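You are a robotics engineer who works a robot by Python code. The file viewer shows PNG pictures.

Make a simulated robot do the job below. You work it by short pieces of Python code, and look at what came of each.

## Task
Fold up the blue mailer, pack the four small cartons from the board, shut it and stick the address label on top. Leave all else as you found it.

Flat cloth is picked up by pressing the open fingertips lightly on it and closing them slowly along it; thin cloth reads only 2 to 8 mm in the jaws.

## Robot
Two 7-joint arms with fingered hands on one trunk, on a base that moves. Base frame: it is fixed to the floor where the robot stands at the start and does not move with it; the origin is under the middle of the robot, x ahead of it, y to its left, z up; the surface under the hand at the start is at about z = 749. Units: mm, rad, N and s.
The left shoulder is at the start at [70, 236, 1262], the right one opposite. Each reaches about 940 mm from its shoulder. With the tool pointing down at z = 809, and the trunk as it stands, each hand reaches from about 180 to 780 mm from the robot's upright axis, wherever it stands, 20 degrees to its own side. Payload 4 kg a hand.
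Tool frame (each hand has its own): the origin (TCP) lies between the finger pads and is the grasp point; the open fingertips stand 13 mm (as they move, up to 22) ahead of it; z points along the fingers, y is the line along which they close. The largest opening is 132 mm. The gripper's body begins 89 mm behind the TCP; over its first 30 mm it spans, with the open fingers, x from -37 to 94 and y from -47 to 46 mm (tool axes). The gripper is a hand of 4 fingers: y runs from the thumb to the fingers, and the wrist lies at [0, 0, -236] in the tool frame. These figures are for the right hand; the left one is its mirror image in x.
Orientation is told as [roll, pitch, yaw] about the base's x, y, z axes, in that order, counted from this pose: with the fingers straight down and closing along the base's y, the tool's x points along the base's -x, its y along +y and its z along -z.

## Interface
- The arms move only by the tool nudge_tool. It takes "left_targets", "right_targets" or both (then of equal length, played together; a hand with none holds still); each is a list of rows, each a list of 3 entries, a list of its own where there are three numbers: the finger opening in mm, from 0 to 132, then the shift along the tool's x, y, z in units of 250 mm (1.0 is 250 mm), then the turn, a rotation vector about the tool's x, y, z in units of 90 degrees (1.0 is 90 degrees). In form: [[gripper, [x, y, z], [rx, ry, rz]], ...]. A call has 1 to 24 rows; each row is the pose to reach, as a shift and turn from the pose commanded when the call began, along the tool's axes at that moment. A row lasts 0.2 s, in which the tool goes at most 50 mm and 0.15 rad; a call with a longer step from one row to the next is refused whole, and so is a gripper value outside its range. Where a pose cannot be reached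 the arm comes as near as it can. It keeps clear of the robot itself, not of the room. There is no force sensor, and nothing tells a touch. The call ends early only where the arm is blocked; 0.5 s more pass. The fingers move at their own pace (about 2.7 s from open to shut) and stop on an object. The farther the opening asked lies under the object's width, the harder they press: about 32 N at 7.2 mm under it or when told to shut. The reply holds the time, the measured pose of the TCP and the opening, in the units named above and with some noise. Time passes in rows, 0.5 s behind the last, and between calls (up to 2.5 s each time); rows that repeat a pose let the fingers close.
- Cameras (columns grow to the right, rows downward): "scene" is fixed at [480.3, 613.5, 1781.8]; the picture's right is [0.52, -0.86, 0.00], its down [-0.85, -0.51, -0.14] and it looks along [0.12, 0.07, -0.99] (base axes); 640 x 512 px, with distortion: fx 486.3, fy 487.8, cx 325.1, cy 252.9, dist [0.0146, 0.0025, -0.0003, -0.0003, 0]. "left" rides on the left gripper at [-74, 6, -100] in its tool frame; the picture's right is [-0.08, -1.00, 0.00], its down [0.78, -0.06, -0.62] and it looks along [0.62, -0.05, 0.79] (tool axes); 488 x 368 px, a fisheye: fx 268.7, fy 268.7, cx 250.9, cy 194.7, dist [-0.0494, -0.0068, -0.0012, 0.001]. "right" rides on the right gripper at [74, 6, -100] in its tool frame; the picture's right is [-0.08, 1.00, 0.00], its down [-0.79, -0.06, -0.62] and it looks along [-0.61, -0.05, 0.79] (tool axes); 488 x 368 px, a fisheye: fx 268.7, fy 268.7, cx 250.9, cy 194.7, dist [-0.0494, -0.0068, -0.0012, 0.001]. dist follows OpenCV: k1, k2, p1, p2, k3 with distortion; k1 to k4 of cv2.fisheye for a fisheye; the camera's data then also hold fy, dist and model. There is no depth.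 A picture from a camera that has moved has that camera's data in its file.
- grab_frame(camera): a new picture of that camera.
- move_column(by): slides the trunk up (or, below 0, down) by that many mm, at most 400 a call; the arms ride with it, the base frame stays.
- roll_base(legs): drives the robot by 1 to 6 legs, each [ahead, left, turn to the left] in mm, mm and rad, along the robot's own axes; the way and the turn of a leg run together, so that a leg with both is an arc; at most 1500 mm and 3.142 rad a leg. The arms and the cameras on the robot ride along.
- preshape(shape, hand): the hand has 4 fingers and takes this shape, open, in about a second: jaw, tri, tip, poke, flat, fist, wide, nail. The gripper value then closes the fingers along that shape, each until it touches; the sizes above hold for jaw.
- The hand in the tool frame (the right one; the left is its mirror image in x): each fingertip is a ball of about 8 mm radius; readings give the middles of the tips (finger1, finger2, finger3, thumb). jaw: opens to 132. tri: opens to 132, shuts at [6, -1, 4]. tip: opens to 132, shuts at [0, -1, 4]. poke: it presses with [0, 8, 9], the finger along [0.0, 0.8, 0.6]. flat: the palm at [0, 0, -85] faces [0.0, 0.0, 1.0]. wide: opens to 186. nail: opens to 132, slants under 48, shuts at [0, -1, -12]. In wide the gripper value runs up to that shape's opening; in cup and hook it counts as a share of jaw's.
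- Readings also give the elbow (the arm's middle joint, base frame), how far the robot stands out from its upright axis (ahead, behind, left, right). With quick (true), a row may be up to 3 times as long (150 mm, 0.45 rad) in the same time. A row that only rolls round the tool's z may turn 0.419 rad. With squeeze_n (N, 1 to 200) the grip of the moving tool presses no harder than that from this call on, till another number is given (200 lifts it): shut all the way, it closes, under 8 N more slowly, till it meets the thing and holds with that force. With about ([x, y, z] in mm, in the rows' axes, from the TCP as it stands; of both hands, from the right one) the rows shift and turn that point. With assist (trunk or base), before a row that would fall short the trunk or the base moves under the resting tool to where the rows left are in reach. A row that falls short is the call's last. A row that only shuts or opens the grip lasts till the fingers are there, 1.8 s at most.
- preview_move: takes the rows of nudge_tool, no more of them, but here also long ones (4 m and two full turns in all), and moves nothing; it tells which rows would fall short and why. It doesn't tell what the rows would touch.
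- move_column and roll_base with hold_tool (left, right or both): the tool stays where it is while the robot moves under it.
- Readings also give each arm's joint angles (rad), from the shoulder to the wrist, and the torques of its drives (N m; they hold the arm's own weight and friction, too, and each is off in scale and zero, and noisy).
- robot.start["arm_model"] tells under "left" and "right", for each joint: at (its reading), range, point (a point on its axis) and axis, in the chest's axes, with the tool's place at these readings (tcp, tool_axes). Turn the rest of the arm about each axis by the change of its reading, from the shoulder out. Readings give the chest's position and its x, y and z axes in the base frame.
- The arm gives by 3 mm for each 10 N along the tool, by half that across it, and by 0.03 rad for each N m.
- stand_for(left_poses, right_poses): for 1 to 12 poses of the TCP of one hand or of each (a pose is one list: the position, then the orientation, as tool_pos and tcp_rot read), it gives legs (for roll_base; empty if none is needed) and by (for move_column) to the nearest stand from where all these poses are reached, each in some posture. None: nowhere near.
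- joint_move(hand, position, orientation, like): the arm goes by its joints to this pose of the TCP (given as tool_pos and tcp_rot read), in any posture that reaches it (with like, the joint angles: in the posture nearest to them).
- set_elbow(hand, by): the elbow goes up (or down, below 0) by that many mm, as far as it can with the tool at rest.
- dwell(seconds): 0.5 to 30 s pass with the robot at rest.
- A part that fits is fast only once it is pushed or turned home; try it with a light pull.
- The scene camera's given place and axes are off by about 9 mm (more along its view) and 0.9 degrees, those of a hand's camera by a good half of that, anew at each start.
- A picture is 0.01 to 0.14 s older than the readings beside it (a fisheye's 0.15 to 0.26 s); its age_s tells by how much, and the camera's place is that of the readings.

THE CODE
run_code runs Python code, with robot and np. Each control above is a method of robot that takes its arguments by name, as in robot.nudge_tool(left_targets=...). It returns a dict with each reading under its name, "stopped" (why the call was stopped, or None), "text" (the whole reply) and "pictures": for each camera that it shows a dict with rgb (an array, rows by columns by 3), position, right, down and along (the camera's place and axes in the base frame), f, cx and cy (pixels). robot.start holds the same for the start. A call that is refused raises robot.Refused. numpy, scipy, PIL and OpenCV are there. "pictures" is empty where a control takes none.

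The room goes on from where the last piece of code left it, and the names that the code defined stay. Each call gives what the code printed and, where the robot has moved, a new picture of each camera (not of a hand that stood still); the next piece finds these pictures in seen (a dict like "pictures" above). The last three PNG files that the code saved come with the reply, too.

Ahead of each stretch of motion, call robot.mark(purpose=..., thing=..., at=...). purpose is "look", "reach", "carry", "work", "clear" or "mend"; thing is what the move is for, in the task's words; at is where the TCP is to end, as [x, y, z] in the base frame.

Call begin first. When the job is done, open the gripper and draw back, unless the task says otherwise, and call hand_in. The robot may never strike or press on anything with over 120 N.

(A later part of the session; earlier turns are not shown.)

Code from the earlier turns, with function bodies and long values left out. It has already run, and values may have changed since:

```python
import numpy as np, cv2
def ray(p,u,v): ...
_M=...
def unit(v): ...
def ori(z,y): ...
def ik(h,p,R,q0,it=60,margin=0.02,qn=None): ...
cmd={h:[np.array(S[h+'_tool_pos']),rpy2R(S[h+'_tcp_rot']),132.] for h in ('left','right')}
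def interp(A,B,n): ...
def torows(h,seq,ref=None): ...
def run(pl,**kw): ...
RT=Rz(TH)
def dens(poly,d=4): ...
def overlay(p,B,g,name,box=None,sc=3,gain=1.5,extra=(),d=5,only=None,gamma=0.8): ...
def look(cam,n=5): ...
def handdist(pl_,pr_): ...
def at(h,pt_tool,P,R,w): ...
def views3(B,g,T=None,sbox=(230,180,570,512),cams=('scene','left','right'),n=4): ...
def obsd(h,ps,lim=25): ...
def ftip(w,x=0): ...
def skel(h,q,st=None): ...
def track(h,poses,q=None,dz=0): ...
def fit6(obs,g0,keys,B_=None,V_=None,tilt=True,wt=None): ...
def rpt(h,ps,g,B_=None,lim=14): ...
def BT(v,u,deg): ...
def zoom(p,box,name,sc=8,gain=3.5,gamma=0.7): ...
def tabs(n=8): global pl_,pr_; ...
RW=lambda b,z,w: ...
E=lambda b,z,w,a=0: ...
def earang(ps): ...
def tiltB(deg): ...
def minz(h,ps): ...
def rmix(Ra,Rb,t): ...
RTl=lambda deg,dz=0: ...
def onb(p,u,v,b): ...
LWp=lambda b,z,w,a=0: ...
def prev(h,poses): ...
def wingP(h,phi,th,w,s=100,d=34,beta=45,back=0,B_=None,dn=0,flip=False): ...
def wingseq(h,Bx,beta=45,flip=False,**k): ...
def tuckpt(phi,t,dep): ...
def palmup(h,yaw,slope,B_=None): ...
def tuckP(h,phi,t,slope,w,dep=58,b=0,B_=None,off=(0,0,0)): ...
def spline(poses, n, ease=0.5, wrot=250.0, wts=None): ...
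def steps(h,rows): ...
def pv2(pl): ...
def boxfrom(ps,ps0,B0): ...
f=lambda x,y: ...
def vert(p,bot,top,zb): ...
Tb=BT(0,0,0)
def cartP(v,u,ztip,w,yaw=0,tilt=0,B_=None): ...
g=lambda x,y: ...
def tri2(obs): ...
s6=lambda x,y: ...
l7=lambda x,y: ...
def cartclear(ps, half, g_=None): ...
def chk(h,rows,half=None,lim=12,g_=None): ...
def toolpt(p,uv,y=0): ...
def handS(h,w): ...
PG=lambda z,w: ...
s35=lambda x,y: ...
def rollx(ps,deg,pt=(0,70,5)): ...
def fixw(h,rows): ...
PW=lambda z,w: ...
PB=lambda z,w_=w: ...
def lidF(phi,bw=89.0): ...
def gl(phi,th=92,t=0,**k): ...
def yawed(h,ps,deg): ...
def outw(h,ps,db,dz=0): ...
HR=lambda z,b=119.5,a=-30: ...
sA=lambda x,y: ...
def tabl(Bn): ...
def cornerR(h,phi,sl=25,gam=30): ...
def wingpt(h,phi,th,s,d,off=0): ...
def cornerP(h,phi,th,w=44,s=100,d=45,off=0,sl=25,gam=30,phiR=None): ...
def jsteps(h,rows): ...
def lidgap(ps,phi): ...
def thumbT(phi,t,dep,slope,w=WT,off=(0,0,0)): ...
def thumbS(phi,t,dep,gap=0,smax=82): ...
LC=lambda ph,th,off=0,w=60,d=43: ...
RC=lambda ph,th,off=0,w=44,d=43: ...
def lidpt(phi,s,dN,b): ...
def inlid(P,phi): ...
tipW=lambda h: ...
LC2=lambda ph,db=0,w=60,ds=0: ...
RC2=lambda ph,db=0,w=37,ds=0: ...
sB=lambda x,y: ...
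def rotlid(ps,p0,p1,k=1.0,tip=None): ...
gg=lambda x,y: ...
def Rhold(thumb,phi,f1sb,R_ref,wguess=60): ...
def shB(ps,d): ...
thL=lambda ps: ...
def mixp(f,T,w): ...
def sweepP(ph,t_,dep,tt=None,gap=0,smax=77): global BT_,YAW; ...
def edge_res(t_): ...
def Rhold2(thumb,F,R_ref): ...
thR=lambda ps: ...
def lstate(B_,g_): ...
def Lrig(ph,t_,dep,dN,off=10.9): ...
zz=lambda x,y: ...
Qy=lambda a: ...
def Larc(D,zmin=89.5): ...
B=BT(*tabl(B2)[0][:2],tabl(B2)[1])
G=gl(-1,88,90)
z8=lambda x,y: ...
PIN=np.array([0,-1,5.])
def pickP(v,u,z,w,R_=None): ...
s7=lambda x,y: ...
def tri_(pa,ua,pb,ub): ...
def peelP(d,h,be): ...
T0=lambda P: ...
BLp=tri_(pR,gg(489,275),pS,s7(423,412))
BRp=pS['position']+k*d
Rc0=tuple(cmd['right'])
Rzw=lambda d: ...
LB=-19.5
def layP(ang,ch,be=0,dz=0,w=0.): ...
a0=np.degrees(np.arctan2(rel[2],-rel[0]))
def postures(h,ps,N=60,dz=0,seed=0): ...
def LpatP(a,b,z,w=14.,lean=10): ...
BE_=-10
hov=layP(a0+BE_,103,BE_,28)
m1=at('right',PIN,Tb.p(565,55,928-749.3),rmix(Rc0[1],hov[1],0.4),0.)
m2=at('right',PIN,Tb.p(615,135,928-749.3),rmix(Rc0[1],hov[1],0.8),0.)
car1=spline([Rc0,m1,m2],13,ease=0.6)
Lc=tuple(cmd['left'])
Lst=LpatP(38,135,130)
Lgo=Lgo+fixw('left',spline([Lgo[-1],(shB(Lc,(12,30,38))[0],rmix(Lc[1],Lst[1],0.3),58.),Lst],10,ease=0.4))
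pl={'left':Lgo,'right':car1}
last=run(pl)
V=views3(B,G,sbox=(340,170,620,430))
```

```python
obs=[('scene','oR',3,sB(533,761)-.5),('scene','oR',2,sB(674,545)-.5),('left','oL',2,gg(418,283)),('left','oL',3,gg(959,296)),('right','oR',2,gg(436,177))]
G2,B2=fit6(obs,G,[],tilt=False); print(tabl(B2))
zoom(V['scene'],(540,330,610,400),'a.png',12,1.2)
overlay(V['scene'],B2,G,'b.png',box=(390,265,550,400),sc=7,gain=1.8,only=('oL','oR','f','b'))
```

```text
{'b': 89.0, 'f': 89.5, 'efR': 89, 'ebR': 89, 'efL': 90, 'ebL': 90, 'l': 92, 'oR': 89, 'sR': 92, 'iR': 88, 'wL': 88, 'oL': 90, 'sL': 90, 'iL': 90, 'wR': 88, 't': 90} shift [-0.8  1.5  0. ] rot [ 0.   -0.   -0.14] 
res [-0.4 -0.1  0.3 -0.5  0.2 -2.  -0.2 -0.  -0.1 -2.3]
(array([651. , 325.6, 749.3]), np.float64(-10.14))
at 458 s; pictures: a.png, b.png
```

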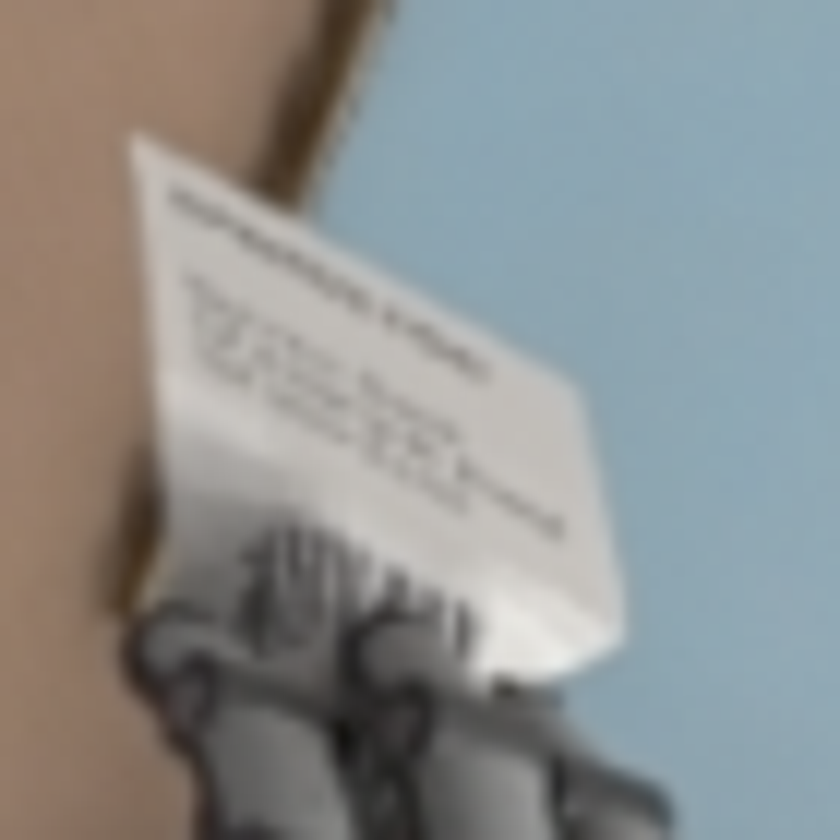

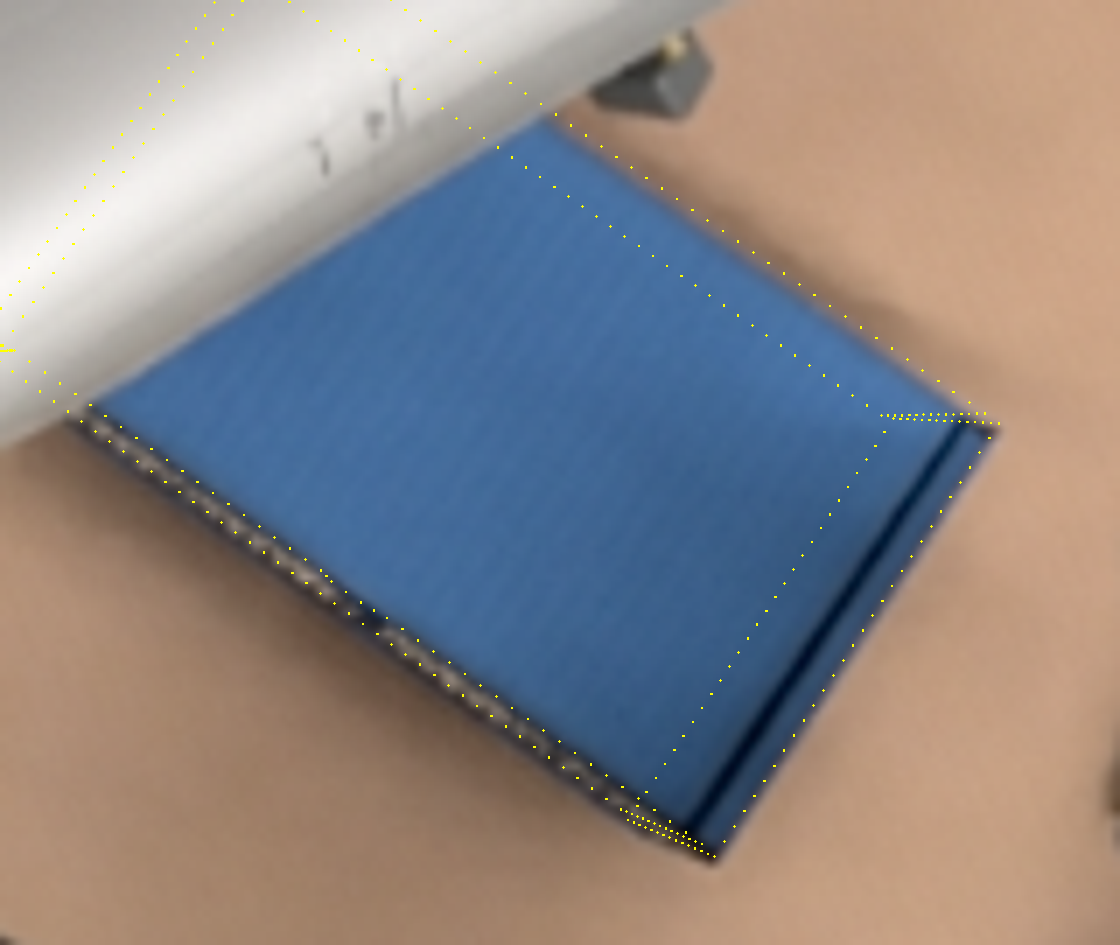

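```python
B=BT(650.6,325.4,-10.1); pS=V['scene']; pR=V['right']
s12=lambda x,y:np.array([540+x/12-.5,330+y/12-.5])
def faredge(pS,pR,sBL,sBR,rBL,r2):
    BL=tri_(pR,rBL,pS,sBL); d=unit(np.ravel(ray(pS,*sBR))); nrm=np.cross(np.ravel(ray(pR,*rBL)),np.ravel(ray(pR,*r2)))
    BR=pS['position']+d*((pR['position']-pS['position'])@nrm)/(d@nrm); e=B.R.T@(BL-BR)
    print('BL',B.inv(BL).round(1),'BR',B.inv(BR).round(1),'len %.1f yaw to box %.1f'%(np.linalg.norm(e),np.degrees(np.arctan2(-e[0],e[1])))); return BL,BR,np.degrees(np.arctan2(-e[0],e[1]))
BLq,BRq,yq=faredge(pS,pR,s12(131,129),s12(576,382),gg(489,270),gg(520,500))
Rn=cmd['right']; Pa=np.array(last['right_tool_pos'])
print('in tool now',(Rn[1].T@(BLq-Pa)).round(1),(Rn[1].T@(BRq-Pa)).round(1),'before',(Rc0[1].T@(BLp-Rc0[0])).round(1),(Rc0[1].T@(BRp-Rc0[0])).round(1))
hv=layP(a0+BE_,103,BE_); print('landing',[B.inv(hv[0]+hv[1]@(Rn[1].T@(P-Pa))).round(1) for P in (BLq,BRq)])
```

```text
BL [  62.7 -154.   101.9] BR [  69.3 -228.8  104.1] len 75.2 yaw to box 5.1
in tool now [ 14.4 -51.2  97.8] [-59.  -50.9  81.7] before [ 13.8 -51.6 100. ] [-60.8 -52.5  82.1]
landing [array([54.8, 19.1, 77.2]), array([ 56.4, -56. ,  79.1])]
at 458 s; pictures: none, as the robot has not moved
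```

```python
FEt=Rn[1].T@((BLq+BRq)/2-Pa); Rl=Rzw(-1.2)@hv[1]
relp=B.R.T@Rl@(PIN-FEt); ch0=np.hypot(relp[0],relp[2]); ang0=np.degrees(np.arctan2(relp[2],-relp[0])); print(relp.round(1),ch0,ang0)
def lay2(ang,ch,dz=0,w=0.,be=0):
    return at('right',PIN,B.p(57.5-ch*np.cos(np.radians(ang)),LB+relp[1],77+dz+ch*np.sin(np.radians(ang))),B.R@Qy(be)@B.R.T@Rl,w)
hov=lay2(ang0,ch0,15); mid=(hov[0]+B.R@np.array([0,-55,14.]),hov[1],0.)
car2=spline([tuple(cmd['right']),mid,hov],11,ease=0.7)
print([handdist(cmd['left'],p) for p in car2[::5]]); assert pv2({'right':car2}); jsteps('right',car2[::2])
last=run({'right':car2})
V=views3(B,G,sbox=(340,170,620,430))
```

```text
[-69.8   5.2  72.7] 100.7899617432208 46.18880939430954
[('cam', 'f1tip', 206), ('cam', 'f1', 123), ('cam', 'f1', 73)]
11 rows {'right': (np.float64(22.1), 0.017)} every row is in reach
0 [ 0.38  0.69 -1.48  2.21  1.3  -0.74  0.18] e0.000 dq0.03 elb [ 284. -179. 1006.]
1 [ 0.36  0.55 -1.47  2.15  1.39 -0.73  0.06] e0.000 dq0.13 elb [ 289. -139.  982.]
2 [ 0.33  0.38 -1.43  2.05  1.45 -0.7  -0.06] e0.000 dq0.17 elb [288. -83. 959.]
3 [ 0.28  0.21 -1.37  1.93  1.44 -0.63 -0.13] e0.000 dq0.17 elb [276. -24. 942.]
4 [ 0.29  0.11 -1.38  1.81  1.43 -0.62 -0.11] e0.000 dq0.12 elb [280.  11. 941.]
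5 [ 0.3   0.05 -1.38  1.73  1.42 -0.61 -0.08] e0.000 dq0.08 elb [282.  29. 942.]
t 461.2 stopped None
  >> right joints allow a turn about the tool's z of: [0.873, -2.967]
  left pos [655.8 514.3 886.6] err [ 0.8  0.4 -0.2] rot err [-0.003 -0.    -0.002] w 14.7 elbow [ 454.  613. 1295.] q [ 1.69  0.3  -2.12  1.12 -1.29  0.43  2.19]
  right pos [601.2 372.3 916.9] err [0.6 3.3 0.5] rot err [-0.    -0.001  0.001] w 0.1 elbow [200.  78. 929.] q [ 0.06 -0.04 -1.12  1.78  1.17 -0.43 -0.2 ]
at 461 s; pictures: scene, right, a.png, b.png, c.png
```

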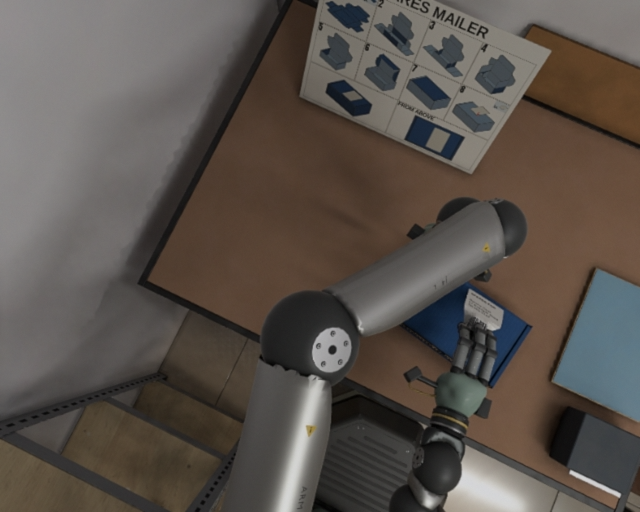

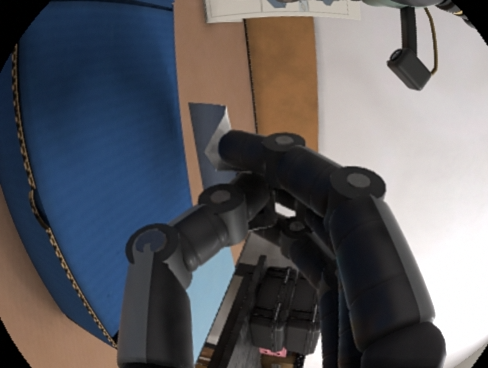

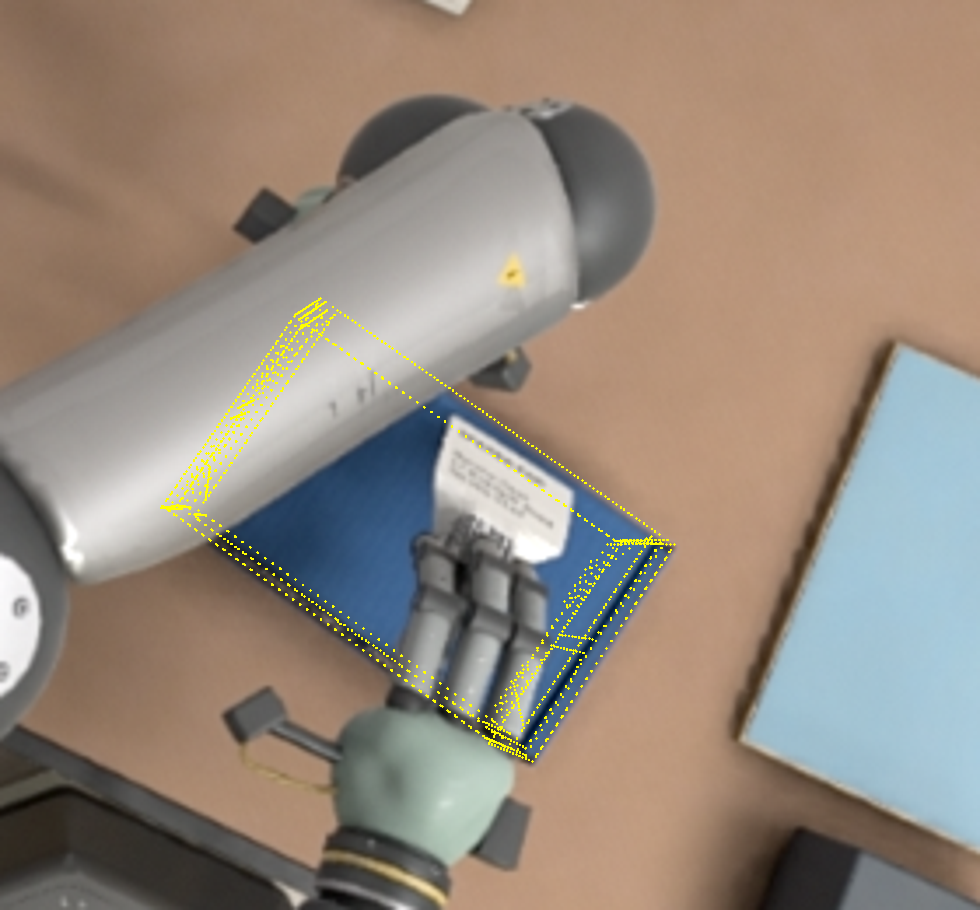

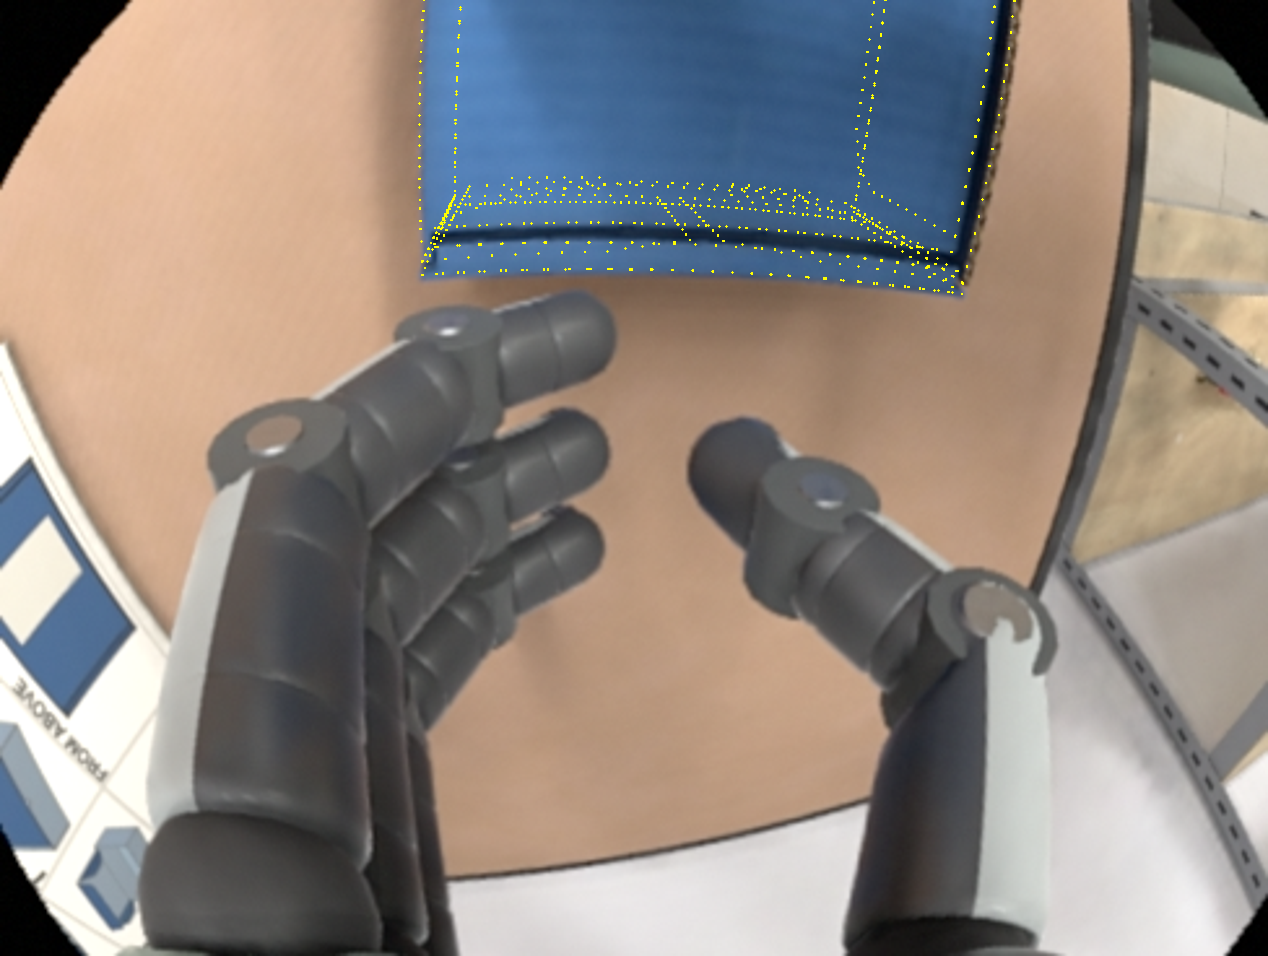

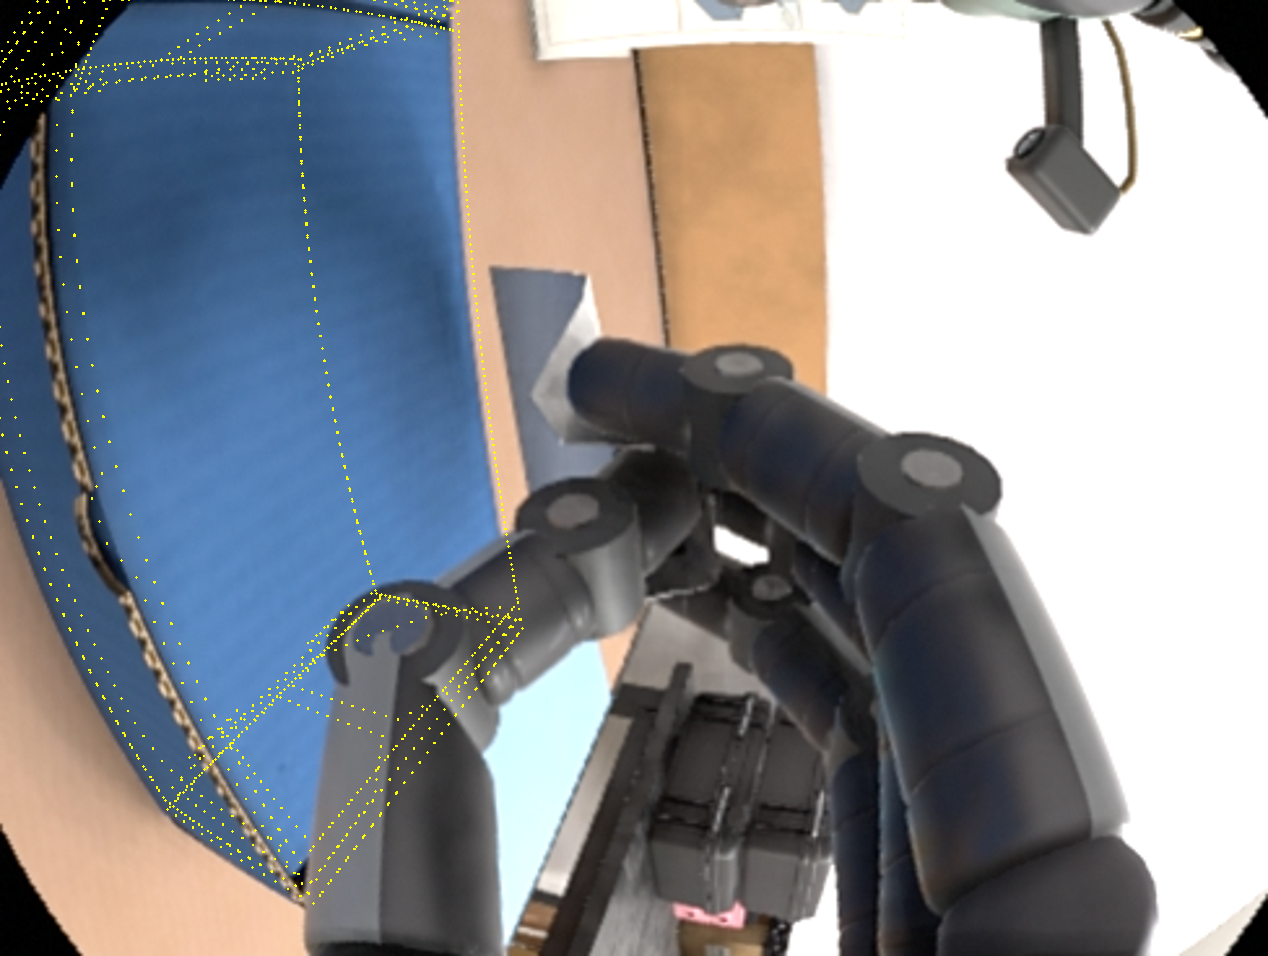

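```python
BLq,BRq,yq=faredge(V['scene'],V['right'],sB(450,414)-.5,sB(574,491)-.5,gg(490,266),gg(528,490))
print('pinch',B.inv(np.array(last['right_tool_pos'])+cmd['right'][1]@PIN).round(1),'cmd',B.inv(cmd['right'][0]+cmd['right'][1]@PIN).round(1))
lay=spline([tuple(cmd['right']),lay2(ang0,ch0,0),lay2(38,ch0,0,be=1),lay2(29,ch0-0.3,0,be=3),lay2(21,ch0-0.6,0,be=5)],12,ease=0.4)
print([B.inv(p[0]+p[1]@PIN).round().tolist() for p in lay]); print(rpt('right',lay[-1],G,lim=25))
print(pv2({'right':lay})); jsteps('right',lay[::3])
tk=LpatP(45,LB,83.5); print(handdist(tk,lay[-1]),rpt('left',tk,G,lim=8))
```

```text
BL [57.  24.6 91.5] BR [ 60.7 -52.9  94.3] len 77.6 yaw to box 2.8
pinch [-12.  -10.9 165.2] cmd [-12.3 -14.3 164.7]
[[-12.0, -14.0, 161.0], [-12.0, -14.0, 157.0], [-12.0, -14.0, 152.0], [-13.0, -14.0, 147.0], [-17.0, -14.0, 143.0], [-22.0, -14.0, 139.0], [-25.0, -14.0, 134.0], [-28.0, -14.0, 129.0], [-31.0, -14.0, 125.0], [-33.0, -14.0, 120.0], [-35.0, -14.0, 116.0], [-36.0, -14.0, 113.0]]
th/f:11 th/l:15 th/t:15
12 rows {'right': (np.float64(6.4), 0.013)} every row is in reach
True
0 [ 0.06 -0.03 -1.11  1.77  1.16 -0.43 -0.19] e0.000 dq0.02 elb [207.  56. 928.]
1 [ 0.05 -0.02 -1.11  1.74  1.15 -0.42 -0.15] e0.000 dq0.04 elb [205.  54. 927.]
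2 [ 0.03 -0.02 -1.12  1.74  1.16 -0.42 -0.14] e0.000 dq0.02 elb [197.  54. 927.]
3 [ 0.01 -0.03 -1.12  1.73  1.15 -0.43 -0.13] e0.000 dq0.02 elb [191.  55. 927.]
('th', 'f2', 16) f2tip/l:-1
at 461 s; pictures: scene
```

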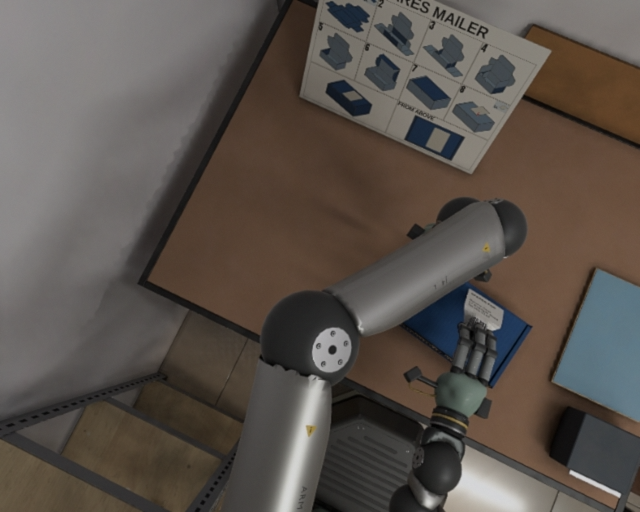

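```python
Rl=Rzw(-1.5)@Rl; relp=B.R.T@Rl@(PIN-FEt); print(relp.round(1))
def lay2(ang,ch,dz=0,w=0.,be=0):
    return at('right',PIN,B.p(56.5-ch*np.cos(np.radians(ang)),LB-3.5+relp[1],76.5+dz+ch*np.sin(np.radians(ang))),B.R@Qy(be)@B.R.T@Rl,w)
lay=spline([tuple(cmd['right']),lay2(ang0,ch0,5),lay2(ang0-1,ch0,0),lay2(38,ch0,0,be=1),lay2(29,ch0-0.3,0,be=3),lay2(21,ch0-0.6,0,be=5)],13,ease=0.4)
assert pv2({'right':lay})
last=run({'right':lay})
pS=look('scene',6); pR=look('right',6)
TG=np.array([B.p(a,LB+b,77) for a,b in ((57.5,37.5),(57.5,-37.5),(-56.5,-37.5),(-56.5,37.5))])
overlay(pS,B,None,'a.png',box=(390,265,550,400),sc=7,gain=1.3,extra=[dens(TG,6)])
overlay(pR,B,None,'b.png',sc=2.6,gain=1.4,extra=[dens(TG,6)])
```

```text
[-69.6   7.   72.7]
13 rows {'right': (np.float64(5.6), 0.012)} every row is in reach
t 464.9 stopped None
  >> right joints allow a turn about the tool's z of: [0.873, -2.967]
  left pos [655.8 514.3 886.6] err [ 0.8  0.4 -0.2] rot err [-0.003 -0.    -0.002] w 14.7 elbow [ 454.  613. 1295.] q [ 1.69  0.3  -2.12  1.12 -1.29  0.43  2.19]
  right pos [576.  369.3 864.8] err [-0.  -0.3  0.4] rot err [ 0.    -0.002  0.001] w 0.1 elbow [181.  76. 926.] q [-0.   -0.04 -1.12  1.72  1.18 -0.43 -0.13]
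at 465 s; pictures: scene, right, a.png, b.png
```

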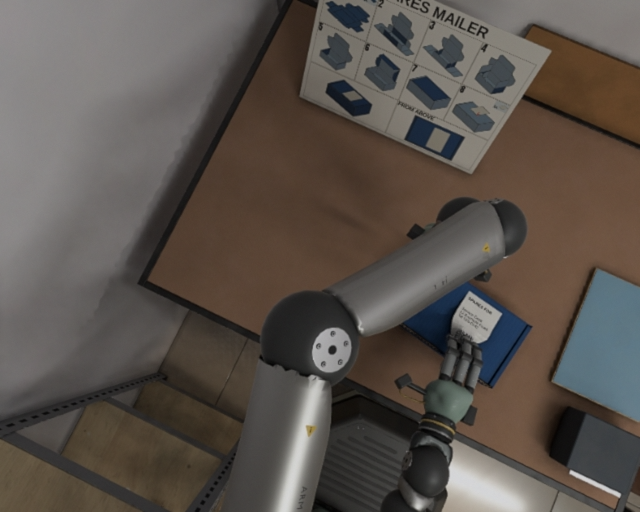

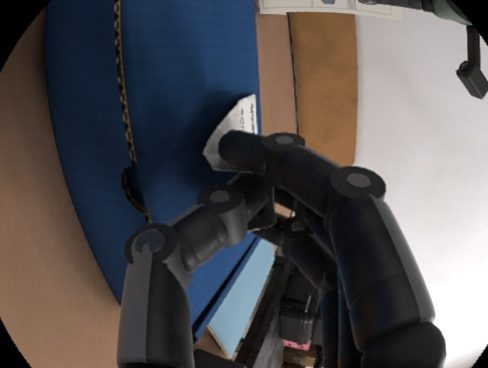

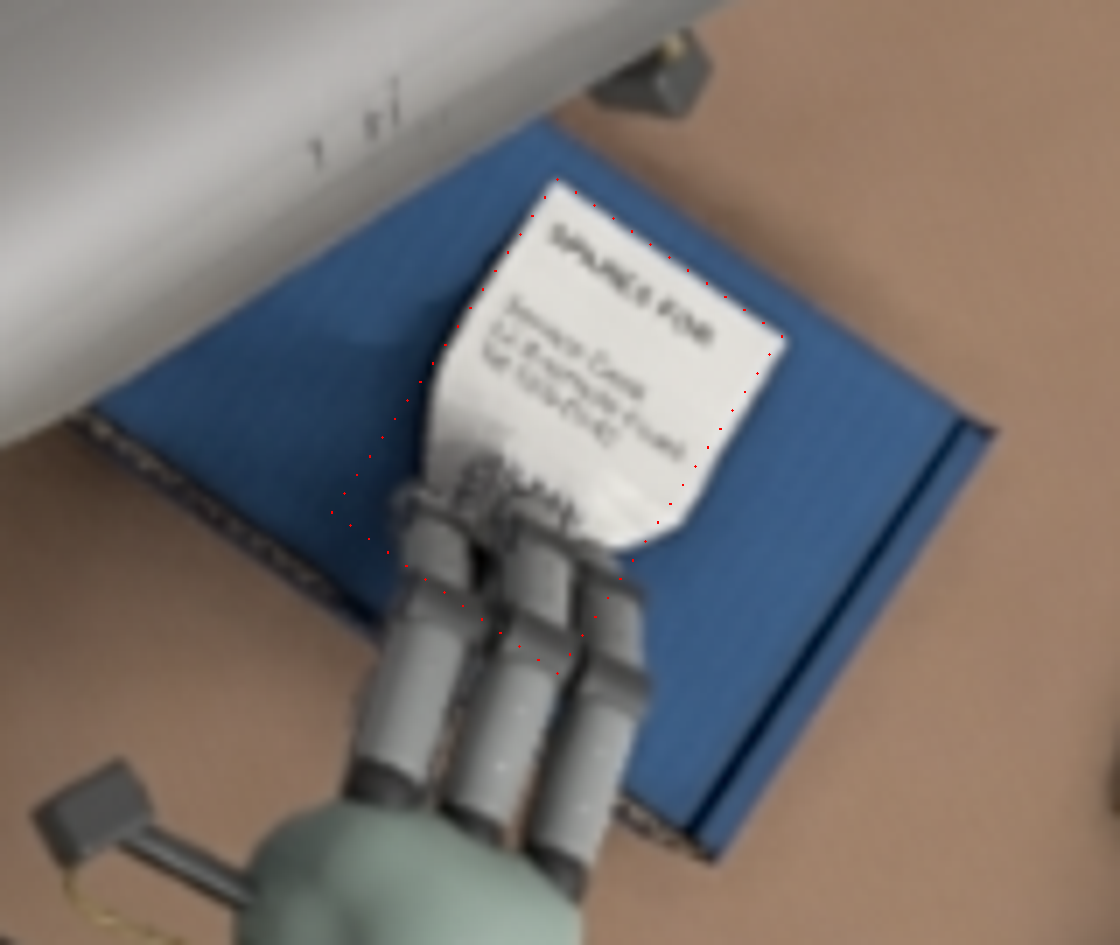

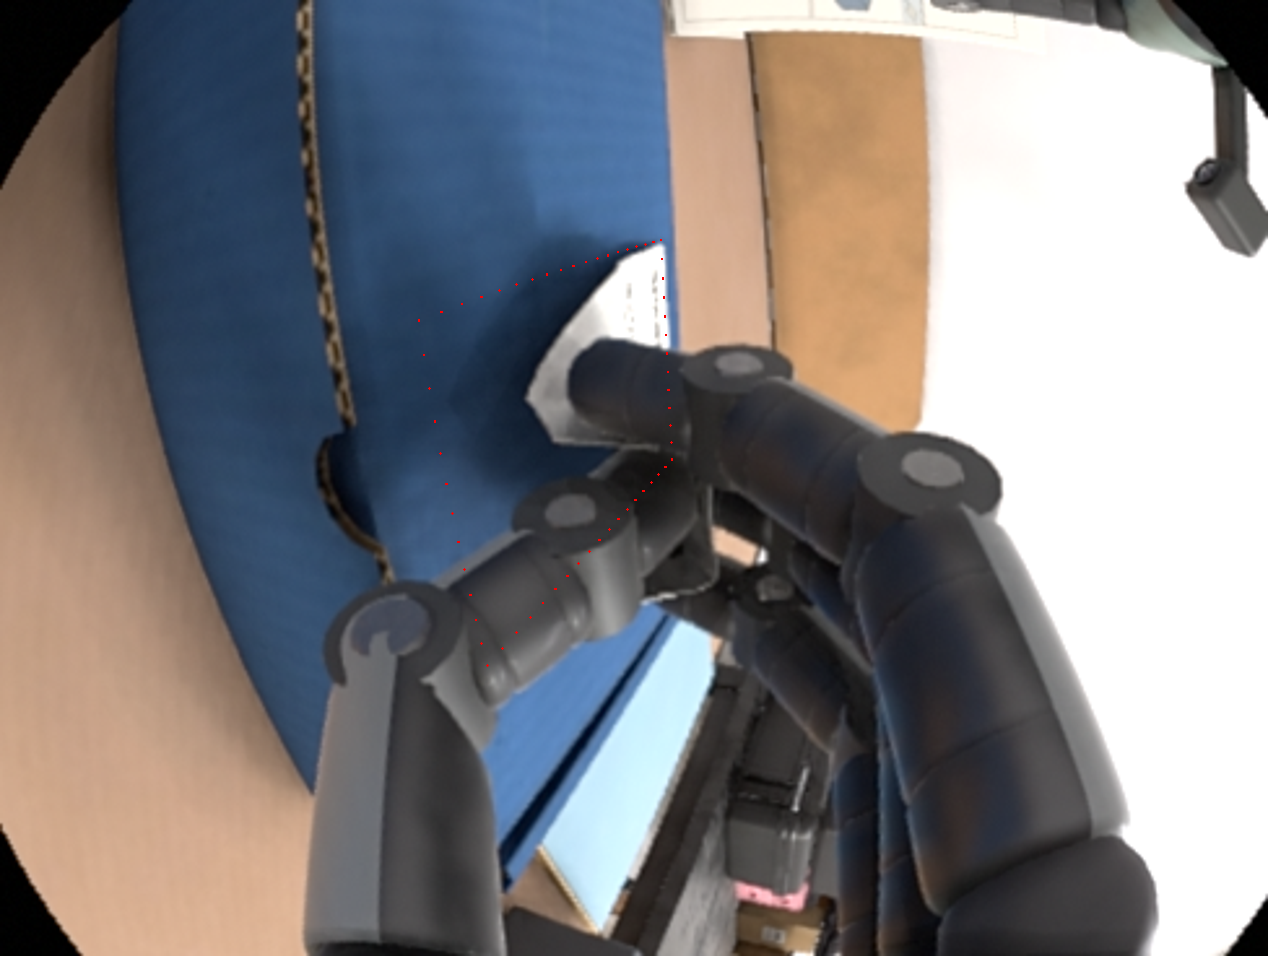

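```python
LN=13; Lc=tuple(cmd['left']); Rc=tuple(cmd['right'])
Lgo=spline([Lc,LpatP(48,40,122,lean=LN),LpatP(47,LB-0.5+3,103,lean=LN),LpatP(47,LB-0.5,92,lean=LN),LpatP(47,LB-0.5,82,lean=LN)],13,ease=0.75)
Ro=(Rc[0]+Rc[1]@np.array([0,9,-5.]),Rc[1],26.)
Rop=[(p,R_,26.) for p,R_,w in interp(Rc,Ro,5)]
print([B.inv(p[0]+p[1]@np.array(ftip(14))).round().tolist() for p in Lgo]); print(min(handdist(p,Rc)[2] for p in Lgo),handdist(Lgo[-1],Ro),rpt('right',Ro,G,lim=20))
assert pv2({'left':Lgo}) and pv2({'right':Rop}); jsteps('left',Lgo[::4])
robot.mark(purpose='work',thing='address label',at=Lgo[-1][0].round().tolist())
last=run({'left':Lgo})
print(last['left_fingertips'])
pS=look('scene',4); pR=look('right',6); pL=look('left',6)
overlay(pL,B,None,'a.png',sc=2.6,gain=1.4,extra=[dens(TG,6)])
overlay(pR,B,None,'b.png',sc=2.6,gain=1.4,extra=[dens(TG,6)])
```

```text
[[40.0, 128.0, 130.0], [41.0, 118.0, 130.0], [42.0, 105.0, 129.0], [44.0, 90.0, 128.0], [45.0, 73.0, 126.0], [47.0, 55.0, 124.0], [48.0, 37.0, 122.0], [48.0, 17.0, 118.0], [48.0, -1.0, 113.0], [47.0, -14.0, 106.0], [47.0, -19.0, 98.0], [47.0, -20.0, 88.0], [47.0, -20.0, 82.0]]
22 ('th', 'f2tip', 13) th/f:14 th/l:17 th/t:17
13 rows {'left': (np.float64(20.4), 0.01)} every row is in reach
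5 rows {'right': (np.float64(2.1), 0.0)} every row is in reach
0 [ 1.68  0.28 -2.13  1.09 -1.29  0.44  2.19] e0.000 dq0.02 elb [ 509.  560. 1294.]
1 [ 1.65  0.14 -2.12  0.99 -1.32  0.49  2.22] e0.000 dq0.14 elb [ 517.  512. 1285.]
2 [ 1.6  -0.05 -2.13  0.85 -1.33  0.54  2.27] e0.000 dq0.18 elb [ 515.  448. 1267.]
3 [ 1.54 -0.12 -2.17  0.76 -1.3   0.55  2.28] e0.000 dq0.09 elb [ 511.  425. 1244.]
t 468.0 stopped None
  >> left joints allow a turn about the tool's z of: [5.585, -0.873]
  left pos [652.5 360.2 842.6] err [2.3 0.2 3.1] rot err [0.002 0.002 0.002] w 14.7 elbow [ 469.  469. 1253.] q [ 1.56 -0.13 -2.22  0.78 -1.26  0.59  2.31]
  right pos [576.8 368.2 865.1] err [ 0.8 -1.4  0.7] rot err [ 0.    -0.002  0.   ] w 0.1 elbow [181.  76. 926.] q [ 0.   -0.04 -1.12  1.71  1.18 -0.43 -0.12]
[[-22.8, 13.2, 3.7], [-0.6, 13.6, 4.0], [23.2, 12.7, 3.5], [-0.5, -16.0, 2.4]]
at 468 s; pictures: scene, left, a.png, b.png
```

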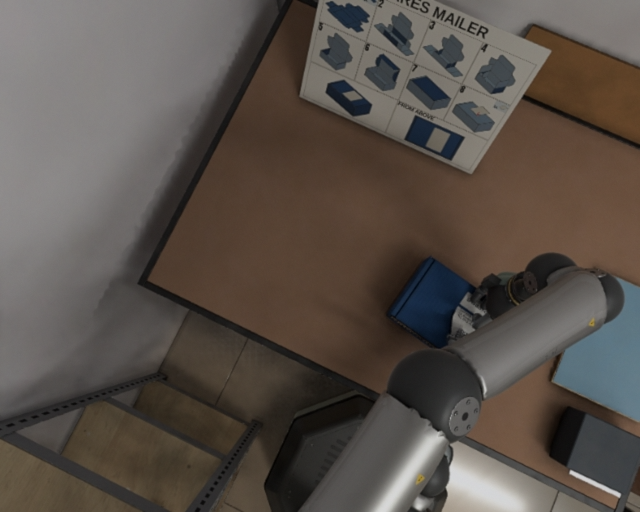

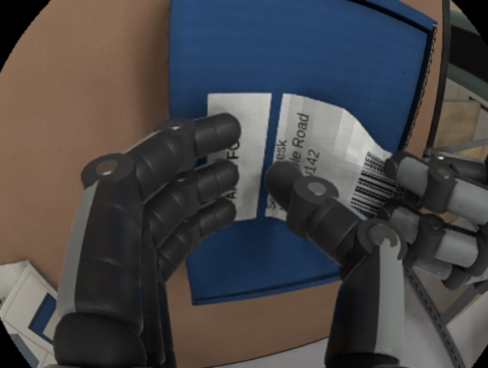

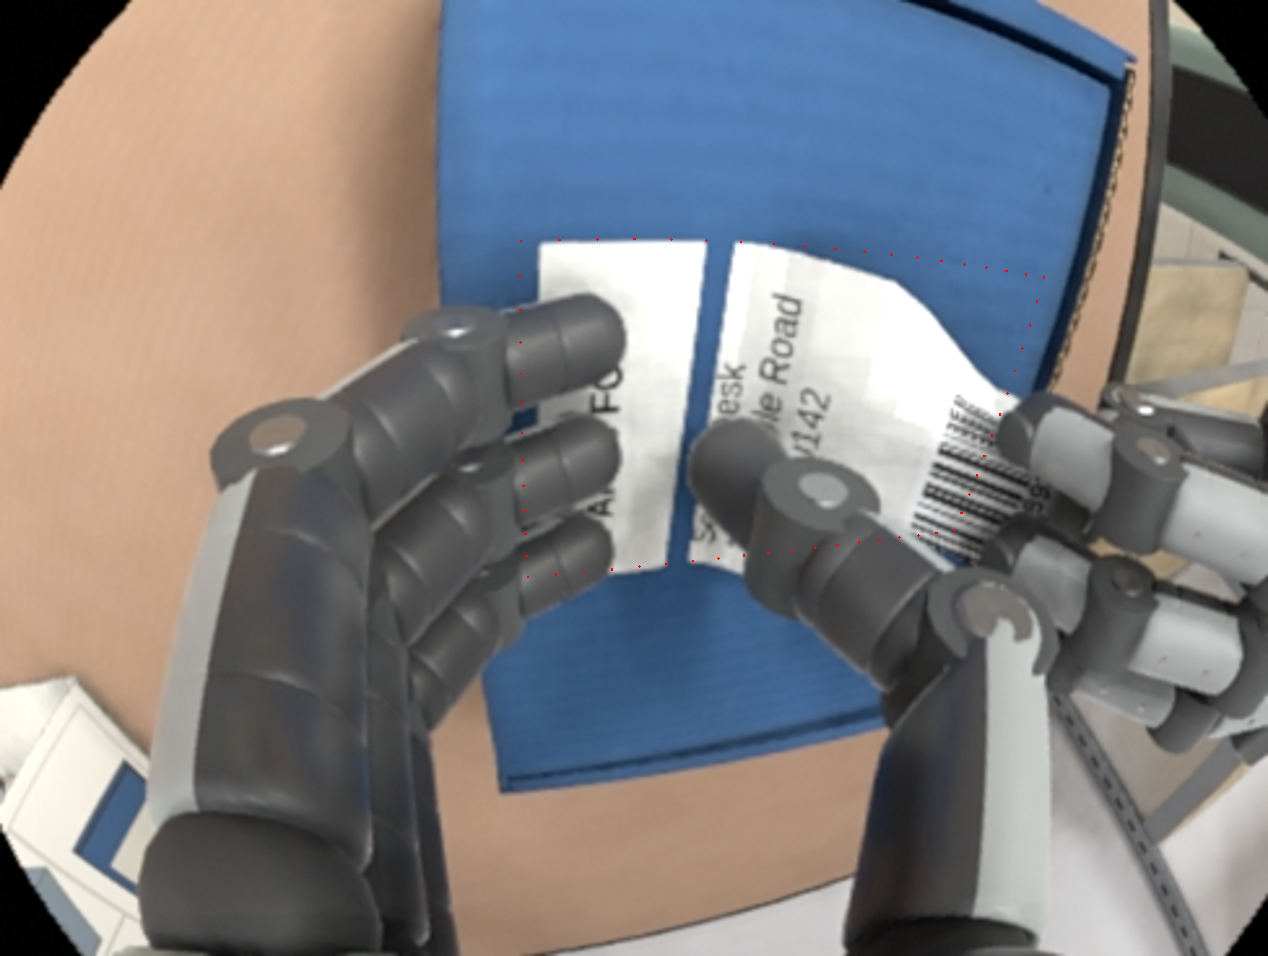

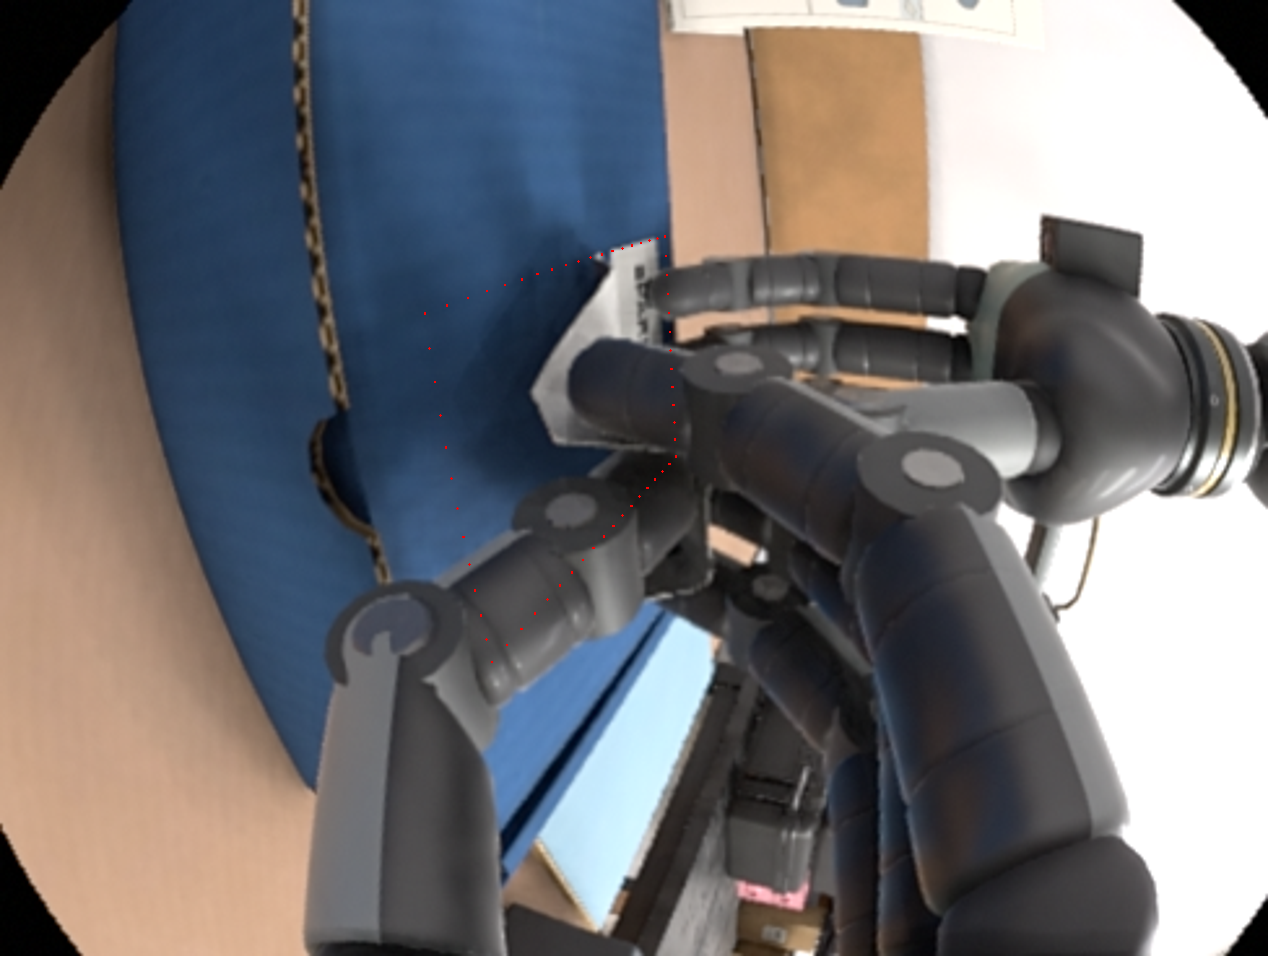

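```python
Rc=tuple(cmd['right'])
Ro=(Rc[0]+Rc[1]@np.array([0,8,-4.]),Rc[1],26.)
Rb=shB(Ro,(-30,-6,0)); Rb2=shB(Ro,(-55,-45,12))
Rgo=[(p,R_,26.) for p,R_,w in interp(Rc,Ro,5)]+[Ro]+spline([Ro,Rb,Rb2],7,ease=0.5)
print([rpt('right',p,G,lim=12) for p in Rgo[4::2]],min(handdist(cmd['left'],p)[2] for p in Rgo))
assert pv2({'right':Rgo}); jsteps('right',Rgo[::4])
robot.mark(purpose='clear',thing='address label',at=Rb2[0].round().tolist())
last=run({'right':Rgo})
print(last['left_fingertips'],last['right_fingertips'])
pR=look('right',6); pL=look('left',6)
overlay(pL,B,None,'a.png',sc=2.6,gain=1.4,extra=[dens(TG,6)])
overlay(pR,B,None,'b.png',sc=2.6,gain=1.4,extra=[dens(TG,6)])
```

```text
['', '', '', '', ''] 12
13 rows {'right': (np.float64(13.6), 0.0)} every row is in reach
0 [ 0.01 -0.05 -1.12  1.71  1.18 -0.43 -0.13] e0.000 dq0.01 elb [188.  61. 928.]
1 [ 0.01 -0.05 -1.12  1.73  1.19 -0.44 -0.15] e0.000 dq0.02 elb [188.  62. 928.]
2 [-0.05 -0.03 -1.17  1.78  1.24 -0.4  -0.19] e0.000 dq0.06 elb [167.  57. 927.]
3 [-0.11  0.06 -1.2   1.94  1.29 -0.38 -0.25] e0.000 dq0.16 elb [145.  24. 926.]
t 471.8 stopped None
  >> right joints allow a turn about the tool's z of: [1.396, -2.793]
  left pos [653.8 357.6 843.9] err [ 3.6 -2.4  4.4] rot err [-0.    -0.001 -0.   ] w 15.0 elbow [ 470.  468. 1251.] q [ 1.56 -0.12 -2.21  0.78 -1.26  0.59  2.31]
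  right pos [515.9 330.5 884.4] err [-0.7  1.6 -0.9] rot err [-0.    -0.004  0.002] w 27.0 elbow [106.  49. 929.] q [-0.22  0.02 -1.1   1.96  1.18 -0.32 -0.29]
[[-23.5, 15.0, 5.0], [0.4, 15.0, 4.3], [23.5, 16.0, 4.6], [-0.5, -16.0, 2.4]] [[23.7, 21.1, 4.6], [-0.1, 21.3, 4.8], [-22.7, 21.1, 6.3], [-0.7, -23.1, 3.1]]
at 472 s; pictures: scene, right, a.png, b.png
```

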